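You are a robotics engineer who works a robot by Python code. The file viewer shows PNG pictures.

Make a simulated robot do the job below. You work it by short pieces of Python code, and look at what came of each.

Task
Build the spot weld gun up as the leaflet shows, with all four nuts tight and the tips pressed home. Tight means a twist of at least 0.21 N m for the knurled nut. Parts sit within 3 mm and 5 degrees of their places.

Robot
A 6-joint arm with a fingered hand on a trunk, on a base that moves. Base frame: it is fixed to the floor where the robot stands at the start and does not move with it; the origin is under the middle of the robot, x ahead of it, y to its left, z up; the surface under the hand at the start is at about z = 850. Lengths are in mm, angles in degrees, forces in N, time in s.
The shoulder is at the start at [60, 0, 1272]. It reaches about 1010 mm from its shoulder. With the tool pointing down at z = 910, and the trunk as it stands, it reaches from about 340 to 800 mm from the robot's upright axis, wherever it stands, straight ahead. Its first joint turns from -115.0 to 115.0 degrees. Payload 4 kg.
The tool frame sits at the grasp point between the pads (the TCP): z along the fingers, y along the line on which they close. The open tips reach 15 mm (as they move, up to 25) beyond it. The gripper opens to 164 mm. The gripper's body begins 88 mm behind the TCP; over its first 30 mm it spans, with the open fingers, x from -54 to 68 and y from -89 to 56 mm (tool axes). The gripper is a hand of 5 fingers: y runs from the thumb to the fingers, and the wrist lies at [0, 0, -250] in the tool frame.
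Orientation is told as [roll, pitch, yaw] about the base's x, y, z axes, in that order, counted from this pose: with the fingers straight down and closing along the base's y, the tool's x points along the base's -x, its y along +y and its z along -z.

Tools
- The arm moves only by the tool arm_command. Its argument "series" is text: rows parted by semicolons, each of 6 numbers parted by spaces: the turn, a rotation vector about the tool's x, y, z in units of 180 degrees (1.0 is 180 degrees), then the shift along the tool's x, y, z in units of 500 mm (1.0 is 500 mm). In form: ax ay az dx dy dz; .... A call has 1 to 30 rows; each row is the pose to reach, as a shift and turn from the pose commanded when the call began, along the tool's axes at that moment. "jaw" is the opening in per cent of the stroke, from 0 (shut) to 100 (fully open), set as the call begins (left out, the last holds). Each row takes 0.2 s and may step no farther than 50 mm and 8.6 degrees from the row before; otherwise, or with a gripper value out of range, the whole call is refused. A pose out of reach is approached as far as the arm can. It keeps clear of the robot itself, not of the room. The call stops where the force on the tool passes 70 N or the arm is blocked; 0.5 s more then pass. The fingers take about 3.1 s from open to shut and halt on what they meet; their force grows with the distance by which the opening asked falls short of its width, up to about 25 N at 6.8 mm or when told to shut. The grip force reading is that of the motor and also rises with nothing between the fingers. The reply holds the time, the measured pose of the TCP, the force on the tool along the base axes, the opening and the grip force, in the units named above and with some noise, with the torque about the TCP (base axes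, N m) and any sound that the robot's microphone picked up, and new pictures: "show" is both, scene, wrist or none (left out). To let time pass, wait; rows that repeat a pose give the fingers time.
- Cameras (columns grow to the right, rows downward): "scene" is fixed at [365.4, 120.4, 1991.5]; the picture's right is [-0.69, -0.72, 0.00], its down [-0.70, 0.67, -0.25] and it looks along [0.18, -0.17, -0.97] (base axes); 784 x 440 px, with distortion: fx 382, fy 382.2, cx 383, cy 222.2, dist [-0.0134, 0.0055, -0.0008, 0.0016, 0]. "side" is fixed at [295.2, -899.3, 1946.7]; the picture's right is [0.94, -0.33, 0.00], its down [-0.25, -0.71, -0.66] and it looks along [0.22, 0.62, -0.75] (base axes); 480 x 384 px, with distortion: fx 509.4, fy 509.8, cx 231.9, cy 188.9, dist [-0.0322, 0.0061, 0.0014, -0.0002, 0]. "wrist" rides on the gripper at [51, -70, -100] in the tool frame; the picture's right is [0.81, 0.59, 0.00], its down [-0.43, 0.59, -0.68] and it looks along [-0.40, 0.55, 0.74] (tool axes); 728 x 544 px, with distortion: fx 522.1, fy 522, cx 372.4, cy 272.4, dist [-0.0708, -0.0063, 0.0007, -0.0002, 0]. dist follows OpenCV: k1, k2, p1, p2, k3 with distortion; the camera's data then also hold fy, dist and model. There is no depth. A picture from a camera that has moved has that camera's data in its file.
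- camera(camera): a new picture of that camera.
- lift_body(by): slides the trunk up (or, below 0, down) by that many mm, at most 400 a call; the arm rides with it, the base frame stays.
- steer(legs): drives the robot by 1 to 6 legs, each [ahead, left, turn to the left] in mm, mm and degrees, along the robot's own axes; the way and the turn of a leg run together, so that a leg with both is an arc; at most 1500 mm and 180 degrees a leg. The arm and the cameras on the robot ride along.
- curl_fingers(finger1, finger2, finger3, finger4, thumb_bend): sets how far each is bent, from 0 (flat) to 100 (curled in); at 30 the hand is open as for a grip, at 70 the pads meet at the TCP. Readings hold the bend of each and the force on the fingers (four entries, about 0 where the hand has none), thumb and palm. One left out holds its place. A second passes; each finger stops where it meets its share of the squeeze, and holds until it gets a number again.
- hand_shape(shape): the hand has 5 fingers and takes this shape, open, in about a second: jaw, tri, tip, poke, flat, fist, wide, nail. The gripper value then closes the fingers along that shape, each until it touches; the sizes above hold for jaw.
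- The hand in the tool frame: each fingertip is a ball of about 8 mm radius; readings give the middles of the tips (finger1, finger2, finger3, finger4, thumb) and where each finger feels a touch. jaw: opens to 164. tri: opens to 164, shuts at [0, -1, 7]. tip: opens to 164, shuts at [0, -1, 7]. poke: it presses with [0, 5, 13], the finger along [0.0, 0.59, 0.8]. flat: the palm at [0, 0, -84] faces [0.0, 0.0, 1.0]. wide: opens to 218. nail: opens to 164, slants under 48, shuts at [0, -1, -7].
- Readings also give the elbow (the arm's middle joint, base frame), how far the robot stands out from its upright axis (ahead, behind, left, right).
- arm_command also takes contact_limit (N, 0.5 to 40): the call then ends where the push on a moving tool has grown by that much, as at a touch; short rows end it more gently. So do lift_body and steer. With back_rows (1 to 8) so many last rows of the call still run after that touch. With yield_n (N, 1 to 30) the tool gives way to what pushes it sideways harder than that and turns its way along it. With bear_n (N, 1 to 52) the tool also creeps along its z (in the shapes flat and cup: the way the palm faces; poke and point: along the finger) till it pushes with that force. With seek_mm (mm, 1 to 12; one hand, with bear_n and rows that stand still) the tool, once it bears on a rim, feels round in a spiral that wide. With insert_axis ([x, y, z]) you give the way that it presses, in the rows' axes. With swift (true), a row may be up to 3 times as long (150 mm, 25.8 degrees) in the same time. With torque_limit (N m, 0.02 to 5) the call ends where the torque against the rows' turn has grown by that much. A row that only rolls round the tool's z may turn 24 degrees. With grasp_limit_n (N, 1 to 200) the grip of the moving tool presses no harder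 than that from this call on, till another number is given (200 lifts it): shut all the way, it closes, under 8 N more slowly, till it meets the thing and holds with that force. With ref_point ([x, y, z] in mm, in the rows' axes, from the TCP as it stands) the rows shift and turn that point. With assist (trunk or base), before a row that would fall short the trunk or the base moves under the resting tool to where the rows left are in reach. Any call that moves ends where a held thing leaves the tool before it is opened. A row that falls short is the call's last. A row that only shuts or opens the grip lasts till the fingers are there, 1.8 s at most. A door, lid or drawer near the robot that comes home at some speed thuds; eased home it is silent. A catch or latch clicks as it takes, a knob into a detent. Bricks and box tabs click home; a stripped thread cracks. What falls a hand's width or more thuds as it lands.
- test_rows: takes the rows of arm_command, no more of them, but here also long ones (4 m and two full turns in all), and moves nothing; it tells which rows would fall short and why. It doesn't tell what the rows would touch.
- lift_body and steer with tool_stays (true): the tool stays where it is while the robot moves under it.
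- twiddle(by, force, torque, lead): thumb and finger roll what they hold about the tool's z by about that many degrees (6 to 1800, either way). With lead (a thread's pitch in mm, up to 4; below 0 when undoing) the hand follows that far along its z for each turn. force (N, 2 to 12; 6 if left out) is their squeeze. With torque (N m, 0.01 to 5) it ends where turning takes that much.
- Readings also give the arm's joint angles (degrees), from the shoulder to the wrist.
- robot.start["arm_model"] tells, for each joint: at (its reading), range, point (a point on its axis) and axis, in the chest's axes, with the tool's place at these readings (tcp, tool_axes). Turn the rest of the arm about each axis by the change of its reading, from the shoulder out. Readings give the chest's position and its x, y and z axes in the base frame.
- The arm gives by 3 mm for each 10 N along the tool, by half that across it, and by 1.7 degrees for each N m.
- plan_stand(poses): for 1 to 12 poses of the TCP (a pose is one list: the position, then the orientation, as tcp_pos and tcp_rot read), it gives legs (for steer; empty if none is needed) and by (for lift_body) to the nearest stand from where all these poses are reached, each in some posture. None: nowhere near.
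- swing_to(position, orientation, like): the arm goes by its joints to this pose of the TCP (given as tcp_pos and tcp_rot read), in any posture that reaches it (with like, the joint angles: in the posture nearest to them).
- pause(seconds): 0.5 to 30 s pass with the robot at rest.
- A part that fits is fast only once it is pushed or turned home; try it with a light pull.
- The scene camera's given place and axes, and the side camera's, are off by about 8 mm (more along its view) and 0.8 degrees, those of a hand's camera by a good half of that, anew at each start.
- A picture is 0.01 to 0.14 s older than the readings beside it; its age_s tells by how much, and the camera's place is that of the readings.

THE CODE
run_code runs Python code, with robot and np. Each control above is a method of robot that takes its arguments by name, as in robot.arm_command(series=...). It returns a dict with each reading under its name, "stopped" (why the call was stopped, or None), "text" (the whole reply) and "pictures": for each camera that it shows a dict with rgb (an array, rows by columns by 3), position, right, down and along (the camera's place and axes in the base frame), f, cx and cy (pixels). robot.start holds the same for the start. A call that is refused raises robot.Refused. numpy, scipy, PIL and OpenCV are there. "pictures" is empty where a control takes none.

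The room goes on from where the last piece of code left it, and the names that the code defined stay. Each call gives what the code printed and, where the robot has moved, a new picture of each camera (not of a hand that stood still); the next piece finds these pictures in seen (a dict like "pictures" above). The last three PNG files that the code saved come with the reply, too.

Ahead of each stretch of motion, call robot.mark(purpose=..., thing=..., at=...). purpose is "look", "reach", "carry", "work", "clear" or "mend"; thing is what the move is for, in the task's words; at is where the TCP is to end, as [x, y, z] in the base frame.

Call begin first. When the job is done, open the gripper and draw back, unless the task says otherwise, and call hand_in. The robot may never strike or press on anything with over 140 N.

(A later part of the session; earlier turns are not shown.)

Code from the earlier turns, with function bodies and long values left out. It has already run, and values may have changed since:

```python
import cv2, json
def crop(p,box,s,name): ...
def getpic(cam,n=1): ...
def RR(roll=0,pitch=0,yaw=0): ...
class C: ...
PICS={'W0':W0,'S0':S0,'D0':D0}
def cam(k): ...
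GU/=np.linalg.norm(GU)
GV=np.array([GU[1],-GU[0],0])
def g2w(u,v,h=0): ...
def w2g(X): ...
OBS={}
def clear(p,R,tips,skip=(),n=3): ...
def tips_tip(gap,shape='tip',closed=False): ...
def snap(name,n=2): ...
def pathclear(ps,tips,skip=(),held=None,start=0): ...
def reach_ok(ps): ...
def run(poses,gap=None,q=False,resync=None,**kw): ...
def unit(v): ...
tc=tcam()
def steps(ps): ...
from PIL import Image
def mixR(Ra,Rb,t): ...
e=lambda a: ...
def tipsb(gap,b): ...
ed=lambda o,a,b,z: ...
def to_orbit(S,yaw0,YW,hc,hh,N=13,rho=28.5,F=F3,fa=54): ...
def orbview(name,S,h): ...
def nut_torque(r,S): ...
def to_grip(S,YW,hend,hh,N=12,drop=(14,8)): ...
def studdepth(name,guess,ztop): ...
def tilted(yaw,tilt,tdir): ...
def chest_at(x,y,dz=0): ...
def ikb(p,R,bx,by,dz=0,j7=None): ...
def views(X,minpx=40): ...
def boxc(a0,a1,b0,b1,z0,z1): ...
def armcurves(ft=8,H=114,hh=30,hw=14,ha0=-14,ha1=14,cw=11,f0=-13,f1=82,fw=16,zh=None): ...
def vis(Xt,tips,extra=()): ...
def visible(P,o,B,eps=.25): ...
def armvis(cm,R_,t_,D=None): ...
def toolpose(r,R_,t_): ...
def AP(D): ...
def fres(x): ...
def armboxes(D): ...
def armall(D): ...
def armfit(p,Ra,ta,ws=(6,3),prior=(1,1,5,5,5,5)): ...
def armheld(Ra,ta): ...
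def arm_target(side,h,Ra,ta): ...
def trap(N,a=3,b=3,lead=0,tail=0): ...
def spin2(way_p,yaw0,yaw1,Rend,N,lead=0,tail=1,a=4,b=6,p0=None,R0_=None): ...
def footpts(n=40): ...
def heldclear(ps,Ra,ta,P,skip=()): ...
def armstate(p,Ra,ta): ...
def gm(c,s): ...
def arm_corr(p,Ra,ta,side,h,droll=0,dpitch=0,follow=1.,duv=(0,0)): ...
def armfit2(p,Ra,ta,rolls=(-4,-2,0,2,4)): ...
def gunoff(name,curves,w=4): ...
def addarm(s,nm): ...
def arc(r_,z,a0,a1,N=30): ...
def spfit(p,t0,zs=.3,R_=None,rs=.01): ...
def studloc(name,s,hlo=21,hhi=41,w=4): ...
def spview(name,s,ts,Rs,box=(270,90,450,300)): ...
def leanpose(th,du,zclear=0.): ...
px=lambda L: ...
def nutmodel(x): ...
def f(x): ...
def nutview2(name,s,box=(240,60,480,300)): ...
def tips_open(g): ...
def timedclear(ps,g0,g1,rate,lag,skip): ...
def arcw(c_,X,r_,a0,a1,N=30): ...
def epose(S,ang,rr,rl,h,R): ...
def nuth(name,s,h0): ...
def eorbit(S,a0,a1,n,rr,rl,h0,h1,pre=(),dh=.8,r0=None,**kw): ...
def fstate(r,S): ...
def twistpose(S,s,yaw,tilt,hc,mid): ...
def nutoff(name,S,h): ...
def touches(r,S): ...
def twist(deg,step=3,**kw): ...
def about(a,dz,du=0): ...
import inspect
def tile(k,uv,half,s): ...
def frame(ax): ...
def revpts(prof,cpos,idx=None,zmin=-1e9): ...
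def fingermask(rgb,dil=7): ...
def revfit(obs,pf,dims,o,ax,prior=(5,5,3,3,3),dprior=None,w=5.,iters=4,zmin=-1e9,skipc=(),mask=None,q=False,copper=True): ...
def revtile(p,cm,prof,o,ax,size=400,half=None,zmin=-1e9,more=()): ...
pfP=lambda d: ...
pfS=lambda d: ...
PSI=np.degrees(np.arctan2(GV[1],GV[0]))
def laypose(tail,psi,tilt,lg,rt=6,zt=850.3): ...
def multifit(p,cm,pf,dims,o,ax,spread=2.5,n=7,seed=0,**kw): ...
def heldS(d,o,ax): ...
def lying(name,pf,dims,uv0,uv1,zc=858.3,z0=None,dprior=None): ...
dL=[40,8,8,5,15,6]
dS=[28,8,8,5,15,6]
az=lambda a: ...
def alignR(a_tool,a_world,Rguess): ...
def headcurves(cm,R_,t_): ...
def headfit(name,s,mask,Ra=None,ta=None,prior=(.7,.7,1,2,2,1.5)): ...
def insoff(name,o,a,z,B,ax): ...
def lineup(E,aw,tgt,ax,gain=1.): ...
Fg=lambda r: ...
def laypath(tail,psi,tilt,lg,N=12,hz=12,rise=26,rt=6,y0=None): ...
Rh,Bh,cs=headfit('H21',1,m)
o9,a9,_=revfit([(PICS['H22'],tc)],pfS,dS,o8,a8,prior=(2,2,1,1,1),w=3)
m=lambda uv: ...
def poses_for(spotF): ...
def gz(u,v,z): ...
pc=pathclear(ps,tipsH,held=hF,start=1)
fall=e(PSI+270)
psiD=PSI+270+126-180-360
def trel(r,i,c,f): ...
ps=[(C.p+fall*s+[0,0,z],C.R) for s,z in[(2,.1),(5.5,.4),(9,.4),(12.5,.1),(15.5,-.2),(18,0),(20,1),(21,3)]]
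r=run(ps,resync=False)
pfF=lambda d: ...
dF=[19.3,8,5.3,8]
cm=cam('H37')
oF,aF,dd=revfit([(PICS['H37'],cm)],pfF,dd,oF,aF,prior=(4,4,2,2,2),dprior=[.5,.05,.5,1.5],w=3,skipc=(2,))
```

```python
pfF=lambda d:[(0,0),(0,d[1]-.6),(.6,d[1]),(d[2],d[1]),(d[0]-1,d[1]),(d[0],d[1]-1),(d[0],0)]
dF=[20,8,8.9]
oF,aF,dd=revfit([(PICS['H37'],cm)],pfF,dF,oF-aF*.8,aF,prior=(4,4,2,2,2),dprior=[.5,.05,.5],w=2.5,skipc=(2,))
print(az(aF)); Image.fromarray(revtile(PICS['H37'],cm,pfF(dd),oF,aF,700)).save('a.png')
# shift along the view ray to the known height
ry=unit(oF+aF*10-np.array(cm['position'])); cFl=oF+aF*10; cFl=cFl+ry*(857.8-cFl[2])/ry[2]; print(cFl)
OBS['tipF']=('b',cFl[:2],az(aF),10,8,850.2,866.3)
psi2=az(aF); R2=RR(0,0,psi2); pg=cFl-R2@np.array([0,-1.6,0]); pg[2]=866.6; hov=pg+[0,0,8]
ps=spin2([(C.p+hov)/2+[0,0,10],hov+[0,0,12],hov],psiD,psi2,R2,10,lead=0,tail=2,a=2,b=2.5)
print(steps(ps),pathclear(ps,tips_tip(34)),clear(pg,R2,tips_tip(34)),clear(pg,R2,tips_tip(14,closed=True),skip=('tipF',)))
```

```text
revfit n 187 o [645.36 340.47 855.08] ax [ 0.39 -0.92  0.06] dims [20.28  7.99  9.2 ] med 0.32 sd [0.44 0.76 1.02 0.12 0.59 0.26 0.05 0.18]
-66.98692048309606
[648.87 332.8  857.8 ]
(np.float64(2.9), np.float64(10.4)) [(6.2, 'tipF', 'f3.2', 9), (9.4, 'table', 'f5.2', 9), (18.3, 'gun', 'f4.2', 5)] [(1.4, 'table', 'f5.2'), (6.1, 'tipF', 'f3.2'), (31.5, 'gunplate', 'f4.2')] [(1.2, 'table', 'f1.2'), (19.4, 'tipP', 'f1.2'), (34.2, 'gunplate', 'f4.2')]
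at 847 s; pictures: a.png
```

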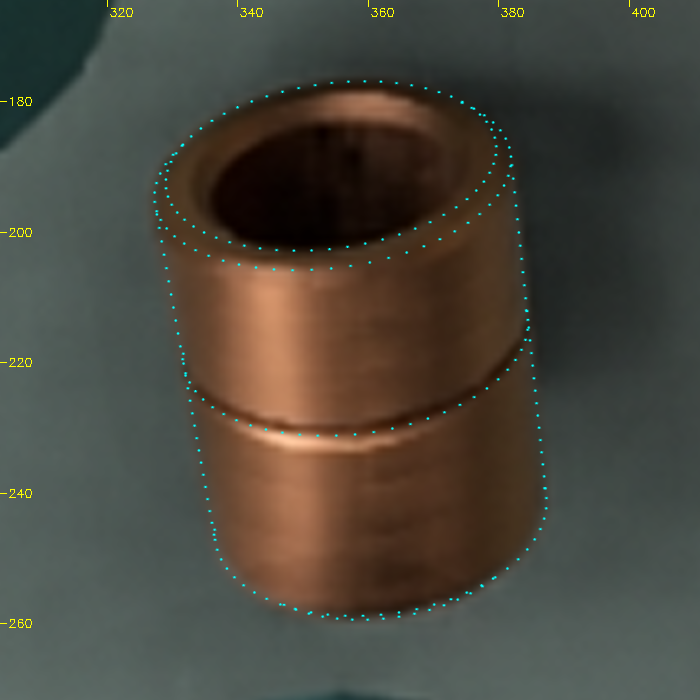

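```python
pg=cFl+aF*.6-R2@np.array([0,-1.6,0]); pg[2]=866.6; hov=pg+[0,0,7]
ps=spin2([(C.p+hov)/2+[0,0,10],hov+[0,0,12],hov],psiD,psi2,R2,11,lead=0,tail=1,a=2,b=2.5); print(steps(ps),pathclear(ps,tips_tip(34))); reach_ok(ps)
robot.mark(purpose='reach',thing='flat tip',at=[float(x) for x in pg])
r=run(ps,resync=False)
snap('H38'); Rm=RR(*r['tcp_rot']); pm=np.array(r['tcp_pos'])
o_,a_,_=multifit(PICS['H38'],tc,pfF,dF,Rm.T@(cFl-aF*10-pm),Rm.T@unit(aF*[1,1,0]),prior=(4,4,3,3,2),w=6,spread=1.5,n=6,skipc=(2,))
print(o_+a_*10.5,pm+Rm@(o_+a_*10)); Image.fromarray(revtile(PICS['H38'],tc,pfF(dF),o_,a_,600)).save('a.png')
```

```text
(np.float64(2.6), np.float64(7.7)) [(5.9, 'tipF', 'f2.2', 10), (8.4, 'table', 'f5.2', 10)]
t=849.7 pos [652.2, 334.4, 872.4] rot [0.0, 0.2, -67.1] F [-0.2, 0.0, -1.2] T [0.0, 0.02, 0.0] gap 33.6 gf 0.2 ff [0.1, 0.0, 0.1, 0.0, 0.0, 0.0]
    miss [ 1.6  1.5 -1.2] [ 0.2  0.1 -0.1]
revfit n 171 o [ 9.48 -3.07 16.77] ax [-1.   -0.02 -0.04] dims [20.   8.   8.9] med 0.49 sd [0.6  0.72 0.46 0.24 0.19]
[-1.01 -3.28 16.37] [649.36 332.71 856.01]
at 850 s; pictures: scene, wrist, side, a.png
```

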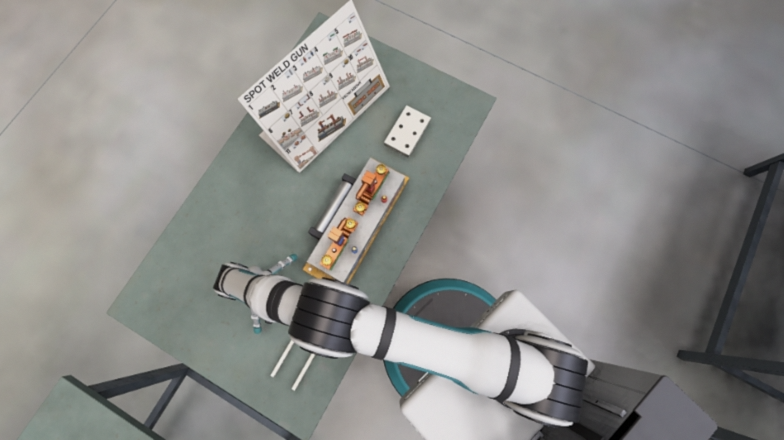

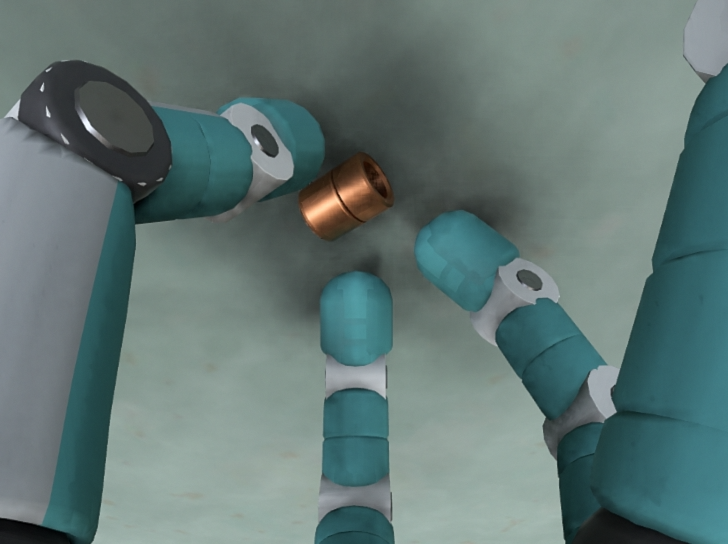

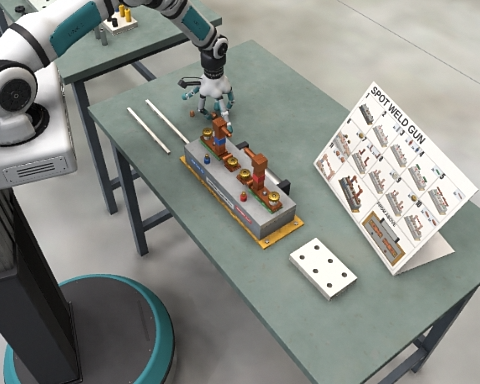

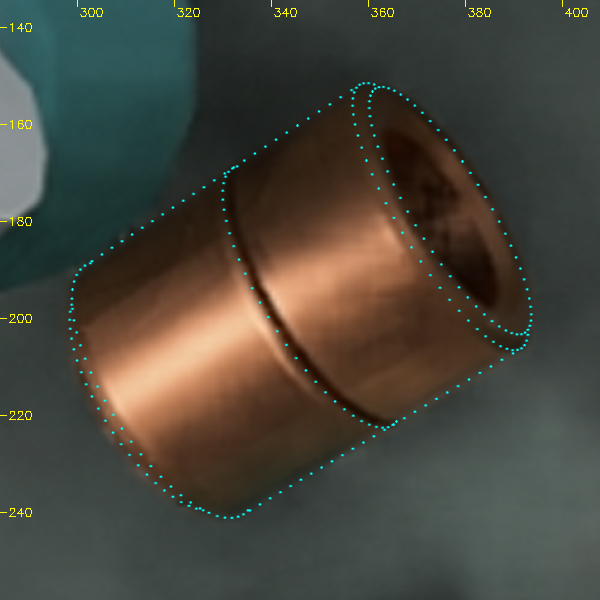

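```python
dl=Rm@np.array([-1.0,-1.8,0]); dl[2]=0
r=run([(C.p+dl*f-[0,0,z],C.R) for f,z in[(.7,3),(1,5.8),(1,6.6)]],resync=False)
snap('H39',1); o_,a_,_=multifit(PICS['H39'],tc,pfF,dF,[10.5,-1.5,9.7],a_,prior=(4,4,3,3,2),w=6,spread=1,n=5,skipc=(2,)); print(o_+a_*10.5)
```

```text
t=850.6 pos [650.0, 331.1, 865.0] rot [0.0, 0.2, -67.1] F [-0.2, 0.9, -0.4] T [-0.01, -0.02, 0.01] gap 33.6 gf 0.1 ff [0.0, 0.1, 0.0, 0.0, 0.0, 0.0]
    miss [ 0.7 -0.2 -2. ] [ 0.2  0.1 -0.1]
revfit n 185 o [10.94 -1.13  9.95] ax [-1.   -0.02 -0.04] dims [20.   8.   8.9] med 0.38 sd [0.43 0.6  0.37 0.21 0.15]
[ 0.45 -1.34  9.53]
at 851 s; pictures: scene, wrist, side
```

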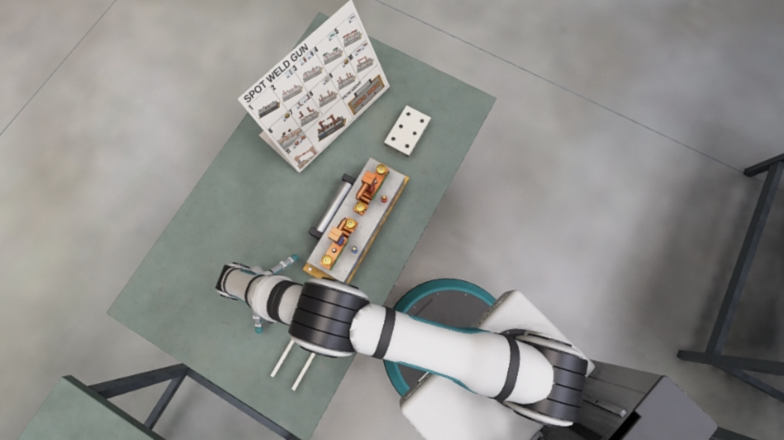

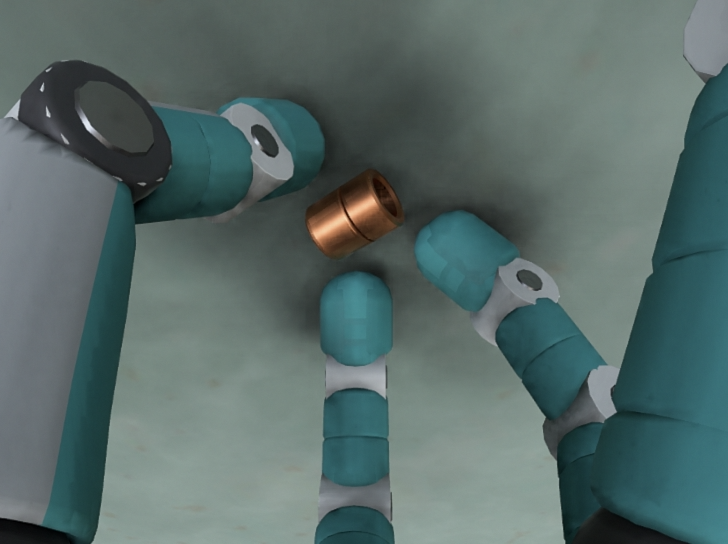

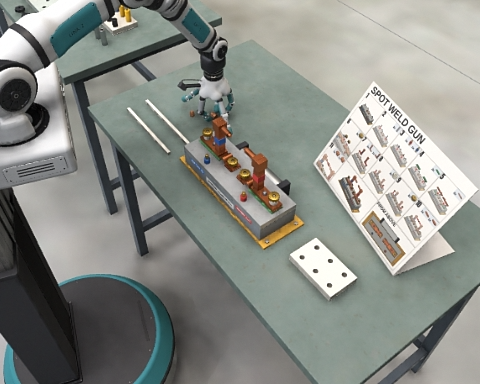

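```python
r=run([(C.p-[0,0,.5],C.R)],resync=False,q=True)
r=run([(C.p,C.R)],gap=0,grasp_limit_n=7,resync=False); print(r['fingertips'],r['bend'])
snap('H40'); o7,a7,_=multifit(PICS['H40'],tc,pfF,dF,o_,a_,prior=(8,8,2,2,1.5),w=6,spread=1,n=6,skipc=(2,)); print(o7+a7*10.5)
Image.fromarray(revtile(PICS['H40'],tc,pfF(dF),o7,a7,600)).save('a.png')
```

```text
t=852.6 pos [649.1, 332.5, 865.2] rot [0.0, 0.2, -67.1] F [0.5, -0.2, 0.6] T [0.02, 0.01, 0.0] gap 15.7 gf 7.5 ff [0.0, 2.8, 3.1, 0.0, 6.1, 0.1]
    mean force : [0.43, 0.35, 1.63]
    touch : [None, [8.2, 6.0, 7.0], [-7.5, 7.7, 6.1], None, [0.1, -10.4, 6.7]]
    miss [-0.2  1.2 -1.3] [ 0.2  0.1 -0.1]
[[109.7, -35.7, -8.2], [8.1, 11.9, 5.9], [-8.1, 12.7, 5.9], [-109.1, -35.4, -7.9], [0.3, -15.5, 6.0]] [6.0, 67.0, 67.0, 9.0, 66.0]
revfit n 99 o [ 9.51 -0.41 11.31] ax [-1.   -0.01 -0.03] dims [20.   8.   8.9] med 0.53 sd [0.97 0.67 0.53 0.28 0.23]
[-0.99 -0.54 11.04]
at 853 s; pictures: scene, wrist, side, a.png
```

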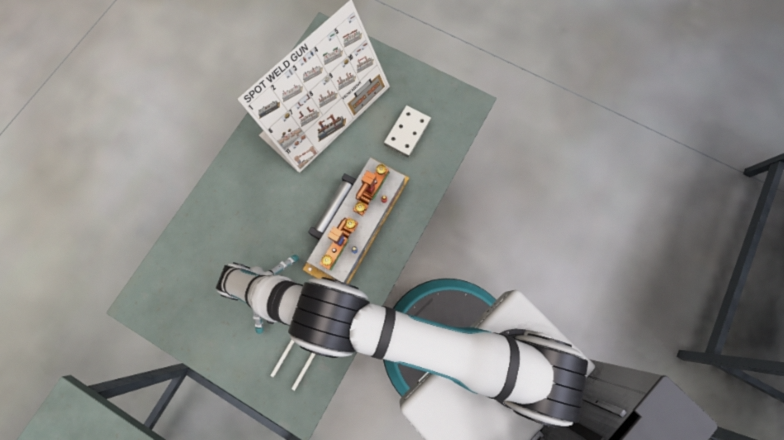

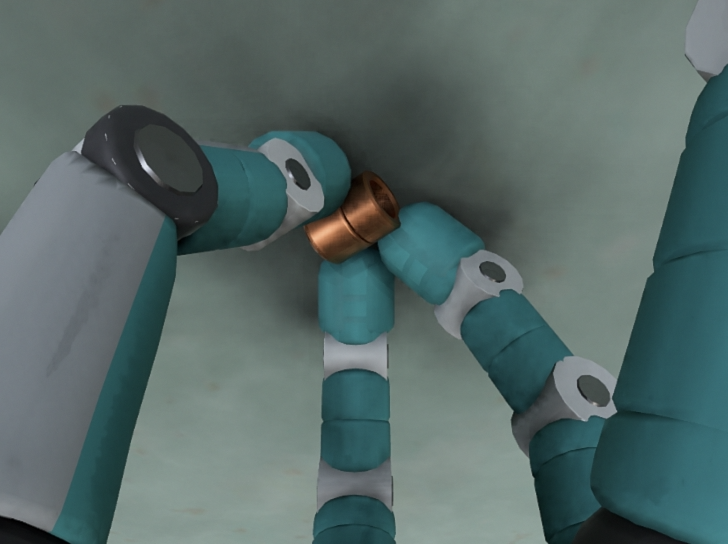

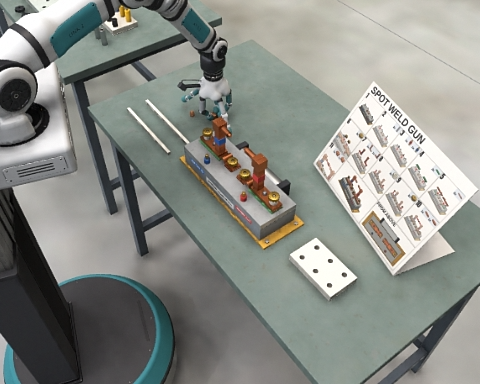

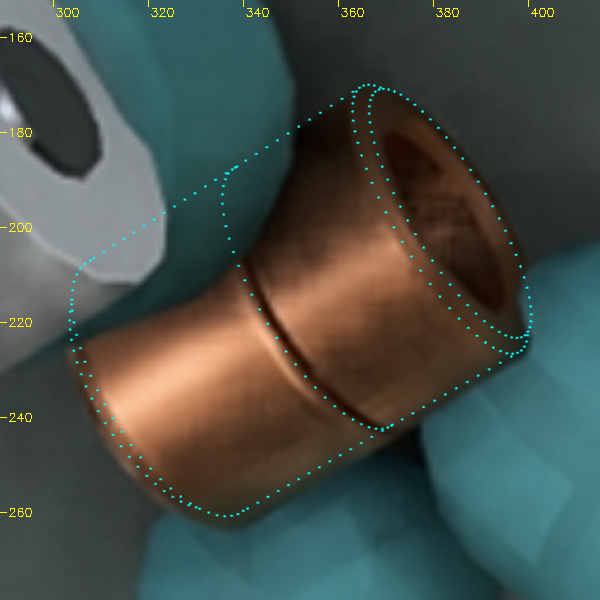

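```python
def capfit(name,pf,dims,o,a,y=None,**kw):
    o=np.array(o,float); a=np.array(a,float)
    if y is not None:
        ry=unit(o+a*10-np.array(tc['position'])); o=o+ry*(y-(o+a*10)[1])/ry[1]
    kw.setdefault('skipc',(2,)); kw.setdefault('prior',(5,5,1.5,.15,1.5))
    return multifit(PICS[name],tc,pf,dims,o,a,w=4,spread=.15,n=2,**kw)[:2]
o7,a7=capfit('H40',pfF,dF,o7,a7,-1.6)
NL=g2w(35,0,109.6)
robot.mark(purpose='carry',thing='flat tip',at=[float(x) for x in g2w(33,1.5,118.5)])
r=run([(C.p+[0,0,z],C.R) for z in(2,7,16)],resync=False); print(r['fingertips'])
snap('H41'); o8,a8=capfit('H41',pfF,dF,o7,a7,-1.6)
Image.fromarray(np.hstack([revtile(PICS['H40'],tc,pfF(dF),o7,a7,600),revtile(PICS['H41'],tc,pfF(dF),o8,a8,600)])).save('a.png')
```

```text
revfit n 100 o [ 9.51 -0.36 11.36] ax [-1.   -0.02 -0.03] dims [20.   8.   8.9] med 0.61 sd [0.87 0.63 0.31 0.13 0.14]
t=853.7 pos [651.6, 332.3, 883.1] rot [0.0, 0.2, -67.1] F [-0.1, -0.1, -0.1] T [0.0, 0.0, -0.01] gap 14.5 gf 6.9 ff [0.1, 3.4, 3.5, 0.1, 6.8, 0.0]
    touch : [None, [8.4, 5.4, 7.2], [-8.1, 6.3, 6.5], None, [0.2, -9.3, 7.0]]
    miss [2.3 1.  0.6] [ 0.2  0.1 -0.1]
[[98.6, -32.0, 1.0], [8.1, 11.9, 5.9], [-9.0, 12.1, 6.4], [-90.6, -30.3, 4.4], [0.3, -15.5, 6.0]]
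revfit n 89 o [10.01 -1.38 10.68] ax [-0.99  0.14 -0.03] dims [20.   8.   8.9] med 0.68 sd [0.77 0.73 0.42 0.15 0.19]
at 854 s; pictures: scene, wrist, side, a.png
```

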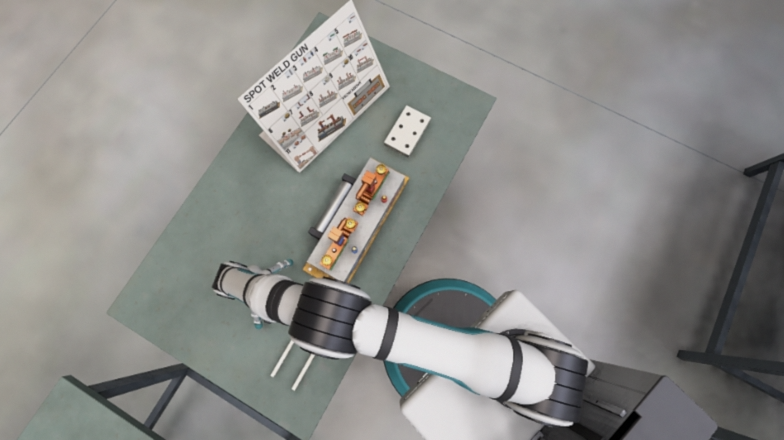

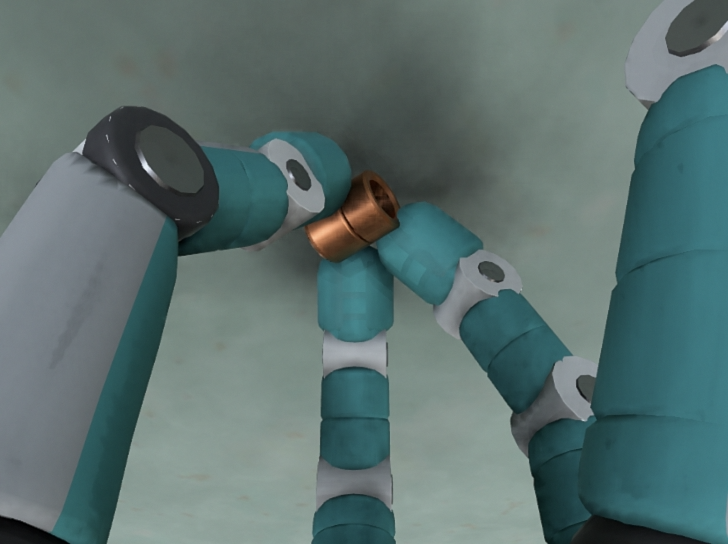

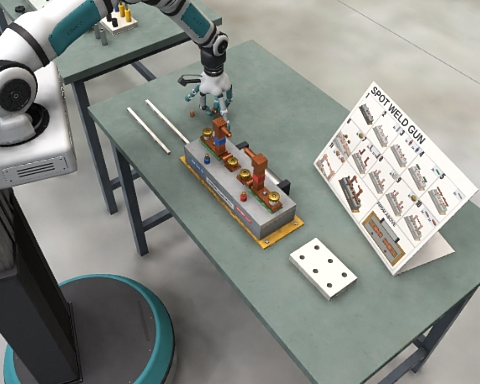

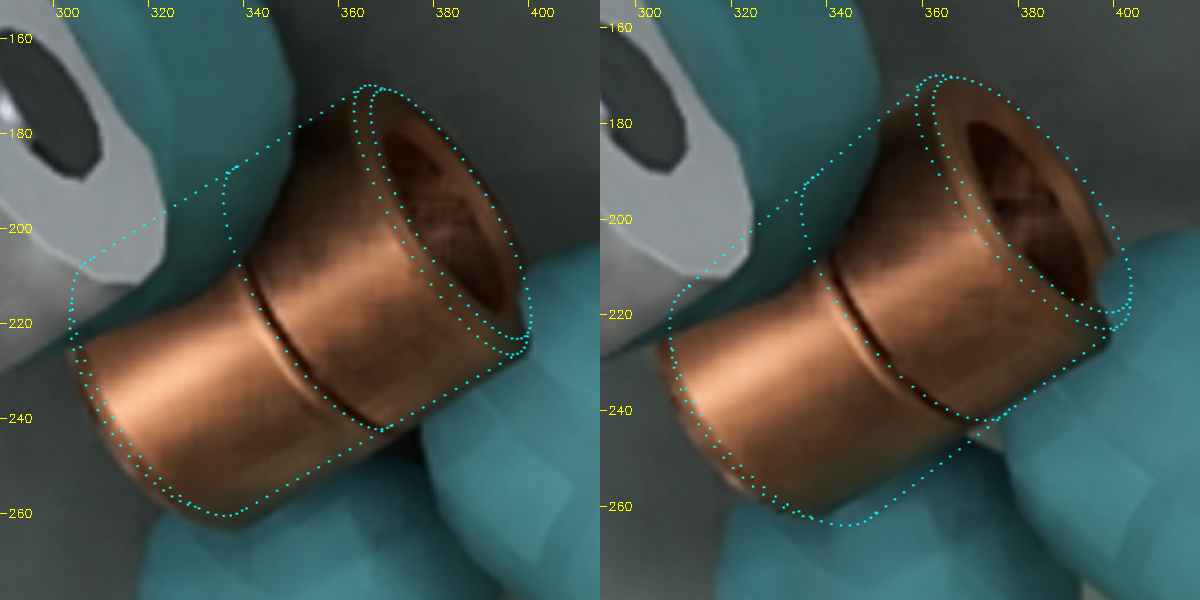

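```python
src=inspect.getsource(revfit).replace("mask=None,q=False,copper=True)","mask=None,q=False,copper=True,fm=True,rb=False)").replace("ok&=fingermask(p['rgb'])[ii[:,1],ii[:,0]]==0","ok&=(fingermask(p['rgb'])[ii[:,1],ii[:,0]]==0)|(not fm)").replace("g=cv2.GaussianBlur(p['rgb'].astype('f4'),(0,0),.6);","g=cv2.GaussianBlur(p['rgb'].astype('f4'),(0,0),.6); g=np.log(g+12)*60 if rb else g;").replace("ok&=(v[...,0]>1.25*v[...,2]).any(1)","ok&=((v[...,0]-v[...,2]>12) if rb else (v[...,0]>1.25*v[...,2])).any(1)")
exec(src)
from matplotlib.path import Path as MP
```

```text
Traceback (most recent call last):
  File "code411", line 3, in <module>
    from matplotlib.path import Path as MP
ModuleNotFoundError: No module named 'matplotlib'
at 854 s; pictures: none, as the robot has not moved
```

```python
def outside(*polys):
    def m(uv): return np.array([all(cv2.pointPolygonTest(np.array(P,'f4'),(float(a),float(b)),False)<0 for P in polys) for a,b in uv])
    return m
TH_=[(200,120),(354,120),(355,190),(345,212),(325,222),(300,230),(200,260)]
mF=outside(TH_,[(393,203),(420,195),(420,232),(393,226)])
T_=[]
for k in['H40','H41']:
    o_,a_,_=revfit([(PICS[k],tc)],pfF,dF,[10.6,-1.4,9.4],[-1,-.02,-.02],prior=(5,5,1.5,.4,1.5),w=4,skipc=(2,),mask=mF,fm=False,rb=True); print(o_+a_*10)
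    T_.append(revtile(PICS[k],tc,pfF(dF),o_,a_,600))
Image.fromarray(np.hstack(T_)).save('a.png'); o8,a8=o_,a_
```

```text
revfit n 98 o [10.53 -1.42  9.17] ax [-1.    0.01 -0.06] dims [20.   8.   8.9] med 0.54 sd [0.97 0.72 0.43 0.25 0.2 ]
[ 0.55 -1.31  8.58]
revfit n 93 o [10.47 -1.13  9.69] ax [-1.    0.01 -0.04] dims [20.   8.   8.9] med 0.57 sd [1.1  0.66 0.52 0.29 0.22]
[ 0.48 -1.04  9.26]
at 854 s; pictures: a.png
```

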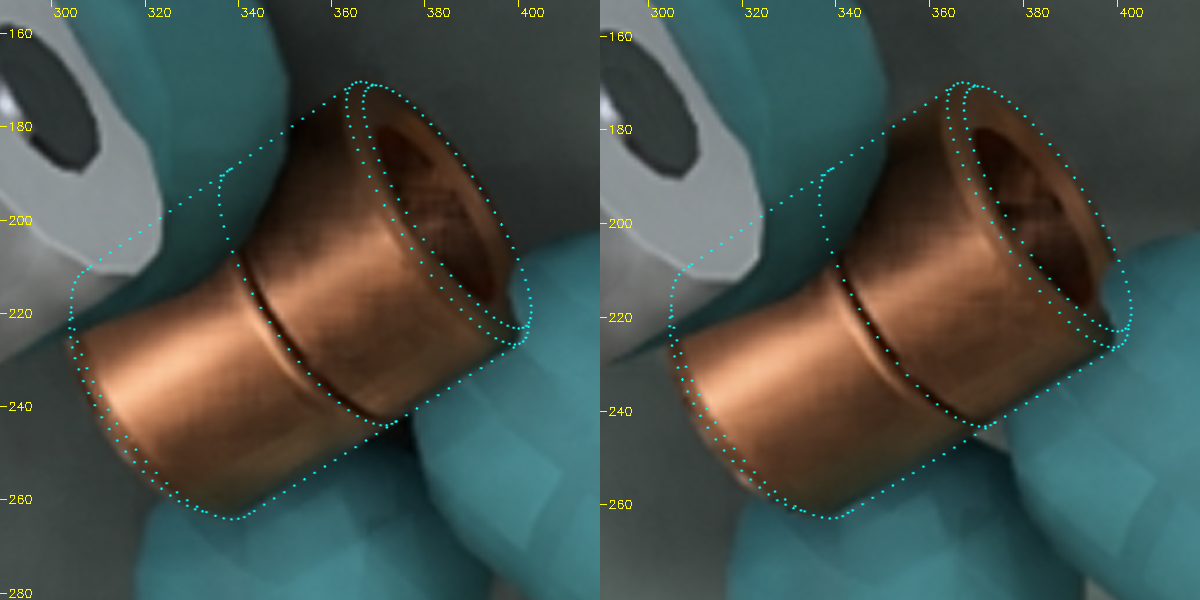

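```python
OBS.pop('tipF',None)
o8=np.array([10.5,-1.3,9.1]); a8=unit(np.array([-1,.005,-.01]))
axb=unit(GU+GV*np.radians(.6))
Ri=alignR(a8,-axb,RR(0,0,PSI-90)); pre=NL-GU*7-Ri@o8
tipsH=tips_tip(15,closed=True); hF=np.array([np.r_[o8+a8*7,8],np.r_[o8+a8*13,8]])
ps=spin2([C.p+[0,0,110],pre+GU*210+GV*70+[0,0,75],pre+GU*20-GV*6+[0,0,80],pre-GV*5+[0,0,35],pre],psi2,PSI-90,Ri,19,lead=2,tail=5,a=3,b=7)
pc=pathclear(ps,tipsH,held=hF,start=1); print(steps(ps),pc,pathclear(ps,r['fingertips'],start=1)); assert pc[0][0]>4; reach_ok(ps)
r=run(ps,resync=False)
snap('H42')
o9,a9,_=revfit([(PICS['H42'],tc)],pfF,dF,o8,a8,prior=(5,5,1.5,.4,1.5),w=4,skipc=(2,),mask=mF,fm=False,rb=True); print(o9+a9*10)
cm=cam('H42'); Rh,Bh,cs=headfit('H42',1,lambda uv:(uv[:,0]<635)&(uv[:,1]>3)); print(w2g(Bh))
oS_,aS_,_=multifit(PICS['H42'],cm,pfS,dS,Bh,-axb,prior=(2,2,1.,1.,1),w=4,spread=.5,n=4,zmin=3); print(w2g(oS_),w2g(oS_+aS_*36))
Image.fromarray(np.hstack([revtile(PICS['H42'],tc,pfF(dF),o9,a9,600),revtile(PICS['H42'],cm,pfS(dS),oS_,aS_,600,zmin=3)])).save('a.png')
```

```text
(np.float64(35.3), np.float64(0.7)) [(0.1, 'Lhead', 'f1.2', 18), (1.4, 'shLm', 'f2.2', 17), (15.7, 'Rhead', 'f4.2', 15), (26.9, 'tipP', 'f1.2', 1)] [(2.0, 'shLm', 'f2.2', 17), (5.4, 'Rhead', 'f4.2', 18), (30.7, 'table', 'f3.2', 1), (37.8, 'tipP', 'f1.2', 1)]
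Traceback (most recent call last):
  File "code413", line 7, in <module>
    pc=pathclear(ps,tipsH,held=hF,start=1); print(steps(ps),pc,pathclear(ps,r['fingertips'],start=1)); assert pc[0][0]>4; reach_ok(ps)
                                                                                                              ^^^^^^^^^^
AssertionError
at 854 s; pictures: none, as the robot has not moved
```

```python
pre=NL-GU*9-GV*1-Ri@o8
ps=spin2([C.p+[0,0,110],pre+GU*210+GV*70+[0,0,75],pre+GU*10-GV*3+[0,0,85],pre-GV*2-GU*4+[0,0,35],pre],psi2,PSI-90,Ri,19,lead=2,tail=5,a=3,b=7)
t2=[list(x) for x in r['fingertips']]; t2[0]=[89.5,-29.3,4.4]
pc=pathclear(ps,t2,held=hF,start=1); print(steps(ps),pc,pathclear(ps,r['fingertips'],start=1)); assert pc[0][0]>3; reach_ok(ps)
r=run(ps,resync=False)
snap('H42')
o9,a9,_=revfit([(PICS['H42'],tc)],pfF,dF,o8,a8,prior=(5,5,1.5,.4,1.5),w=4,skipc=(2,),mask=mF,fm=False,rb=True); print(o9+a9*10)
cm=cam('H42'); Rh,Bh,cs=headfit('H42',1,lambda uv:(uv[:,0]<625)&(uv[:,1]>3)); print(w2g(Bh))
oS_,aS_,_=multifit(PICS['H42'],cm,pfS,dS,Bh,-axb,prior=(2,2,1.,1.,1),w=4,spread=.5,n=4,zmin=3); print(w2g(oS_),w2g(oS_+aS_*36))
Image.fromarray(np.hstack([revtile(PICS['H42'],tc,pfF(dF),o9,a9,600),revtile(PICS['H42'],cm,pfS(dS),oS_,aS_,600,zmin=3)])).save('a.png')
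```

```text
(np.float64(35.8), np.float64(0.7)) [(3.1, 'shLm', 'f2.2', 18), (3.3, 'Lhead', 'f1.2', 18), (14.0, 'Rhead', 'f4.2', 15), (27.3, 'shR', 'held', 16)] [(3.1, 'shLm', 'f2.2', 18), (5.8, 'Rhead', 'f4.2', 18), (30.9, 'table', 'f3.2', 1), (37.9, 'tipP', 'f1.2', 1)]
t=858.0 pos [614.8, 18.9, 1043.7] rot [-0.1, 0.9, -73.4] F [0.8, 0.0, -0.8] T [-0.01, 0.0, -0.03] gap 13.6 gf 6.6 ff [0.1, 3.3, 3.8, 0.0, 6.9, 0.0]
    touch : [None, [9.3, 4.8, 7.9], [-7.8, 5.6, 7.2], None, [0.0, -9.7, 7.2]]
    miss [ 1.2 -1.2  1.6] [0.3 0.2 0.3]
revfit n 104 o [10.68 -2.2   9.17] ax [-1.    0.01 -0.08] dims [20.   8.   8.9] med 0.34 sd [0.9  0.5  0.39 0.26 0.18]
[ 0.71 -2.09  8.34]
edgefit n 94 rot [-0.05 -1.6  -0.46] t [ 597.4    73.03 1033.23] med 0.64 sd [0.33 0.83 0.4  0.67 0.29 1.  ]
[ 70.77   0.31 109.75]
revfit n 208 o [ 596.56   72.03 1034.56] ax [ 0.28 -0.96 -0.01] dims [28.  8.  8.  5. 15.  6.] med 0.25 sd [0.31 0.5  0.4  0.22 0.09]
[ 70.06  -0.79 111.07] [ 34.07  -1.22 110.8 ]
at 858 s; pictures: scene, wrist, side, a.png
```

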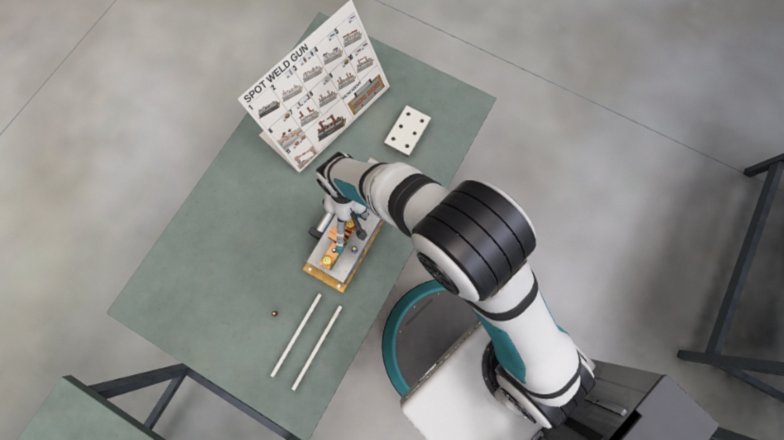

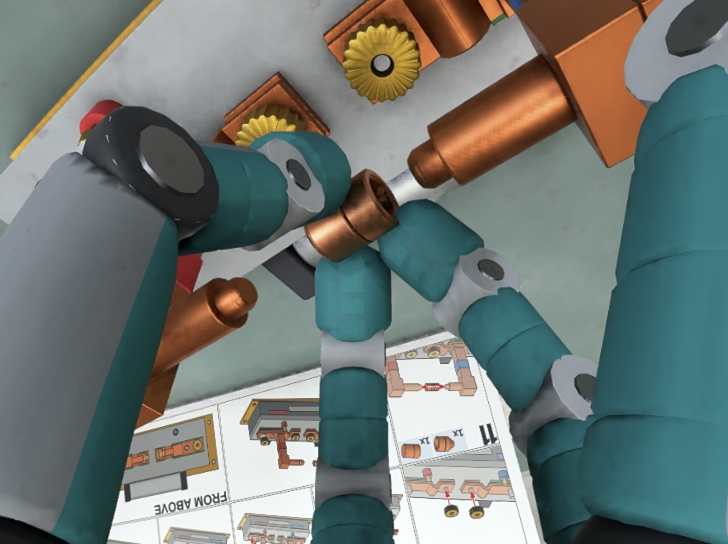

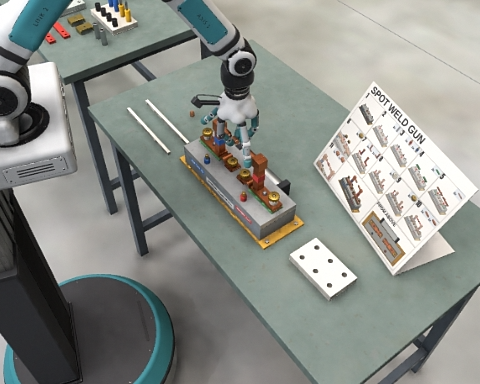

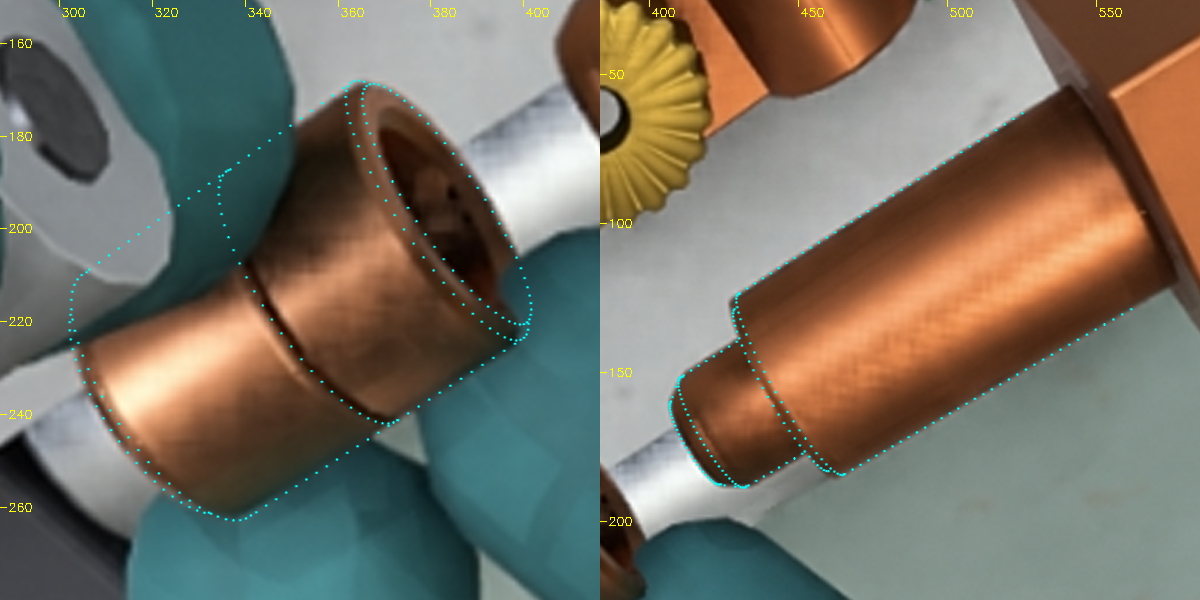

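```python
NE=oS_+aS_*36
E,aw=insoff('H42',o9,a9,0,NE,aS_)
Rm=RR(*r['tcp_rot']); pm=np.array(r['tcp_pos']); print('nose in tool',Rm.T@(NE-pm),Rm.T@aS_)
mR=lambda uv:uv[:,0]>187-(uv[:,1]-286)*.33
oR,aR,_=multifit(PICS['H42'],cm,pfS,dL,g2w(-71.3,.3,109.6),GU,prior=(2,2,1.,1.,1),w=5,spread=.7,n=4,zmin=3,mask=mR); print(w2g(oR),w2g(oR+aR*48))
Image.fromarray(revtile(PICS['H42'],cm,pfS(dL),oR,aR,600,zmin=3)).save('a.png')
```

```text
end rel. target (u,v,h) [-9.31  0.04  0.41] axis (v,h) deg [-0.04 -3.85] bore axis [0.68 0.43]
nose in tool [19.98 -2.33  9.73] [-1.   -0.   -0.01]
revfit n 300 o [ 641.49  -61.85 1031.78] ax [-0.34  0.94  0.09] dims [40.  8.  8.  5. 15.  6.] med 0.53 sd [0.42 0.61 0.6  0.4  0.46]
[-71.12   2.53 108.29] [-23.39   0.21 112.81]
at 858 s; pictures: a.png
```

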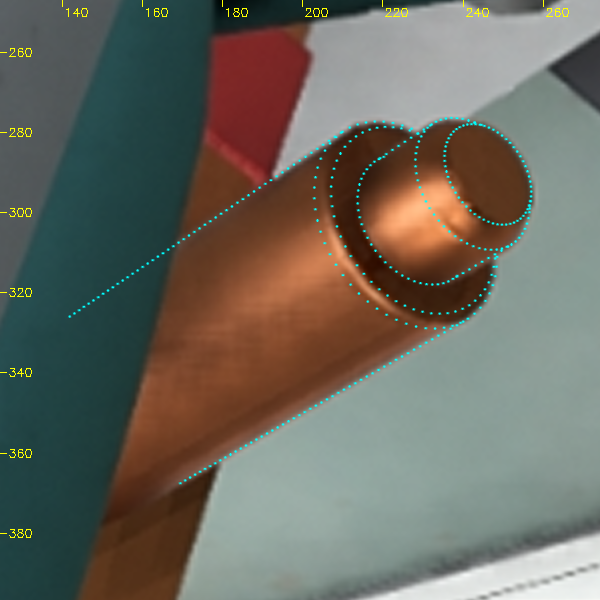

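```python
axs=-aS_
p_,R_=lineup(E,aw,NE-axs*2.5+[0,0,.2],axs,gain=.75)
r=run([(C.p+(p_-C.p)*f,mixR(C.R,R_,f)) for f in(.45,.85,1)],resync=False)
snap('H43'); cm=cam('H43')
mF2=outside(TH_,[(393,203),(420,195),(420,232),(393,226)],[(378,165),(400,150),(430,200),(398,205)])
o10,a10,_=revfit([(PICS['H43'],tc)],pfF,dF,o9,a9,prior=(2,2,.5,.4,.5),w=3,skipc=(2,),mask=mF2,fm=False,rb=True)
oS2,aS2,_=multifit(PICS['H43'],cm,pfS,dS,oS_,aS_,prior=(1,1,1.,1.,1),w=5,spread=.7,n=4,zmin=3,mask=lambda uv:uv[:,0]>395); NE2=oS2+aS2*36; print(w2g(oS2),w2g(NE2))
E,aw=insoff('H43',o10,a10,0,NE2,aS2)
Image.fromarray(np.hstack([revtile(PICS['H43'],tc,pfF(dF),o10,a10,600,half=75),revtile(PICS['H43'],cm,pfS(dS),oS2,aS2,600,zmin=3)])).save('a.png')
```

```text
t=858.8 pos [613.2, 26.0, 1040.7] rot [0.0, 3.7, -74.0] F [0.3, -0.2, 0.0] T [0.03, 0.01, -0.02] gap 13.6 gf 7.2 ff [0.1, 3.3, 3.7, 0.0, 7.0, 0.0]
    touch : [None, [8.8, 4.3, 8.3], [-7.2, 6.8, 7.0], None, [0.3, -10.0, 7.6]]
    miss [ 1.6 -0.1 -0.6] [-0.1 -0.1  0.2]
revfit n 100 o [10.47 -2.08  9.48] ax [-1.    0.01 -0.09] dims [20.   8.   8.9] med 0.45 sd [0.87 0.67 0.48 0.29 0.2 ]
revfit n 142 o [ 597.39   72.92 1032.64] ax [ 0.27 -0.96  0.03] dims [28.  8.  8.  5. 15.  6.] med 0.23 sd [0.42 0.67 0.39 0.22 0.1 ]
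[ 70.67   0.27 109.16] [ 34.7   -0.82 110.17]
end rel. target (u,v,h) [-2.43  0.47 -1.74] axis (v,h) deg [ 0.46 -1.45] bore axis [ 1.73 -1.61]
at 859 s; pictures: scene, wrist, side, a.png
```

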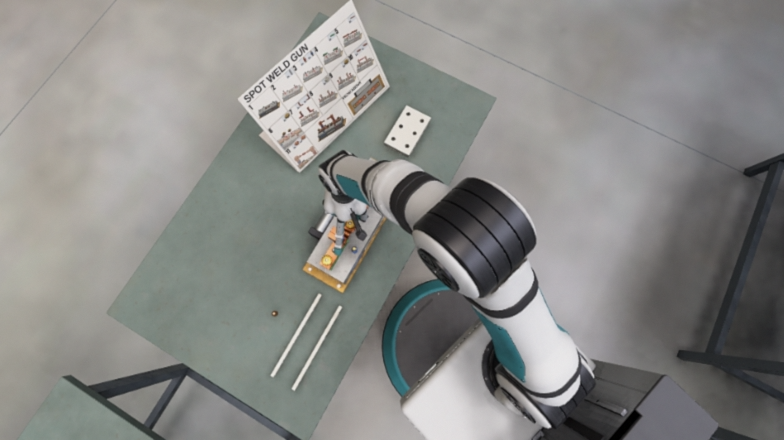

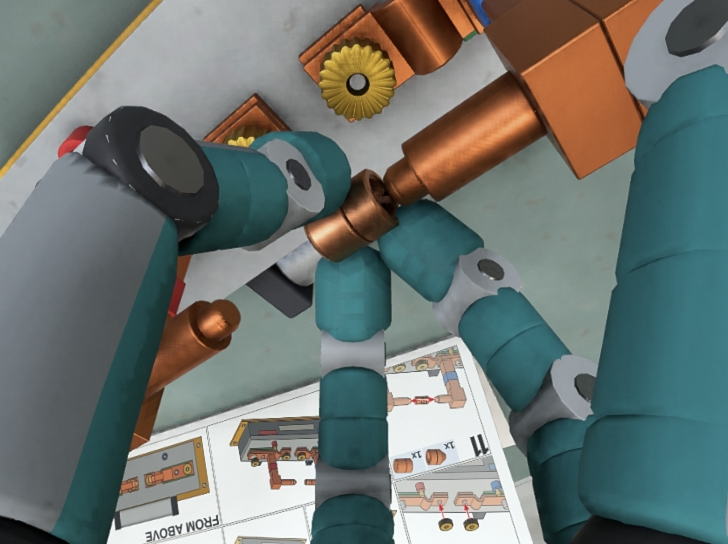

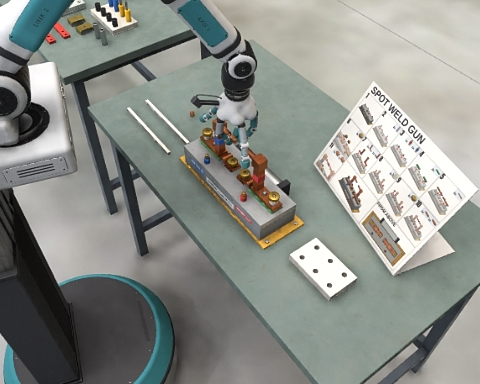

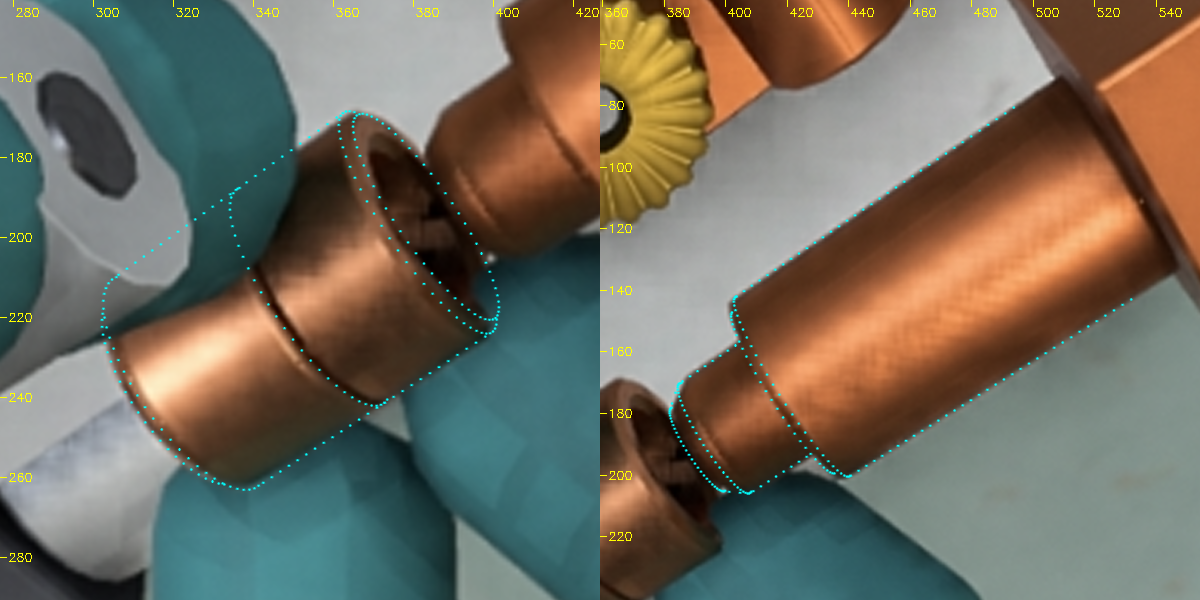

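```python
axs=unit(GU+GV*np.radians(.8)); p_=C.p+[0,0,1.7]-GV*.3
ps=[(p_+axs*x,C.R) for x in(0,1.2,2.7,4.5,6.5,8.5,10.4,12,13.5)]
r=run(ps,contact_limit=5,resync=False); print(r['stopped']); print(w2g(np.array(r['tcp_pos'])),w2g(C.p),Fg(r))
snap('H44'); crop(PICS['H44'],(280,110,480,290),5,'a.png')
```

```text
t=860.9 pos [610.9, 32.8, 1041.7] rot [0.0, 3.7, -74.0] F [-0.9, -1.2, -0.1] T [-0.02, 0.03, -0.05] gap 13.5 gf 7.0 ff [0.1, 3.3, 3.2, 0.0, 7.4, 0.0]
   STOPPED: stopped in row 8: the force on the tool changed by as much as was asked; the commanded pose now lies on the row's line, as far along as the tool got
    touch : [None, [8.5, 4.2, 6.7], [-8.7, 6.0, 6.4], None, [0.6, -9.8, 7.1]]
    miss [ 3.4 -6.2 -1.3] [-0.1 -0.1  0.2]
stopped in row 8: the force on the tool changed by as much as was asked; the commanded pose now lies on the row's line, as far along as the tool got
[ 28.35   1.31 118.22] [ 28.39  -0.23 119.53] [-0.9 -1.2 -0.1]
at 861 s; pictures: scene, wrist, side, a.png
```

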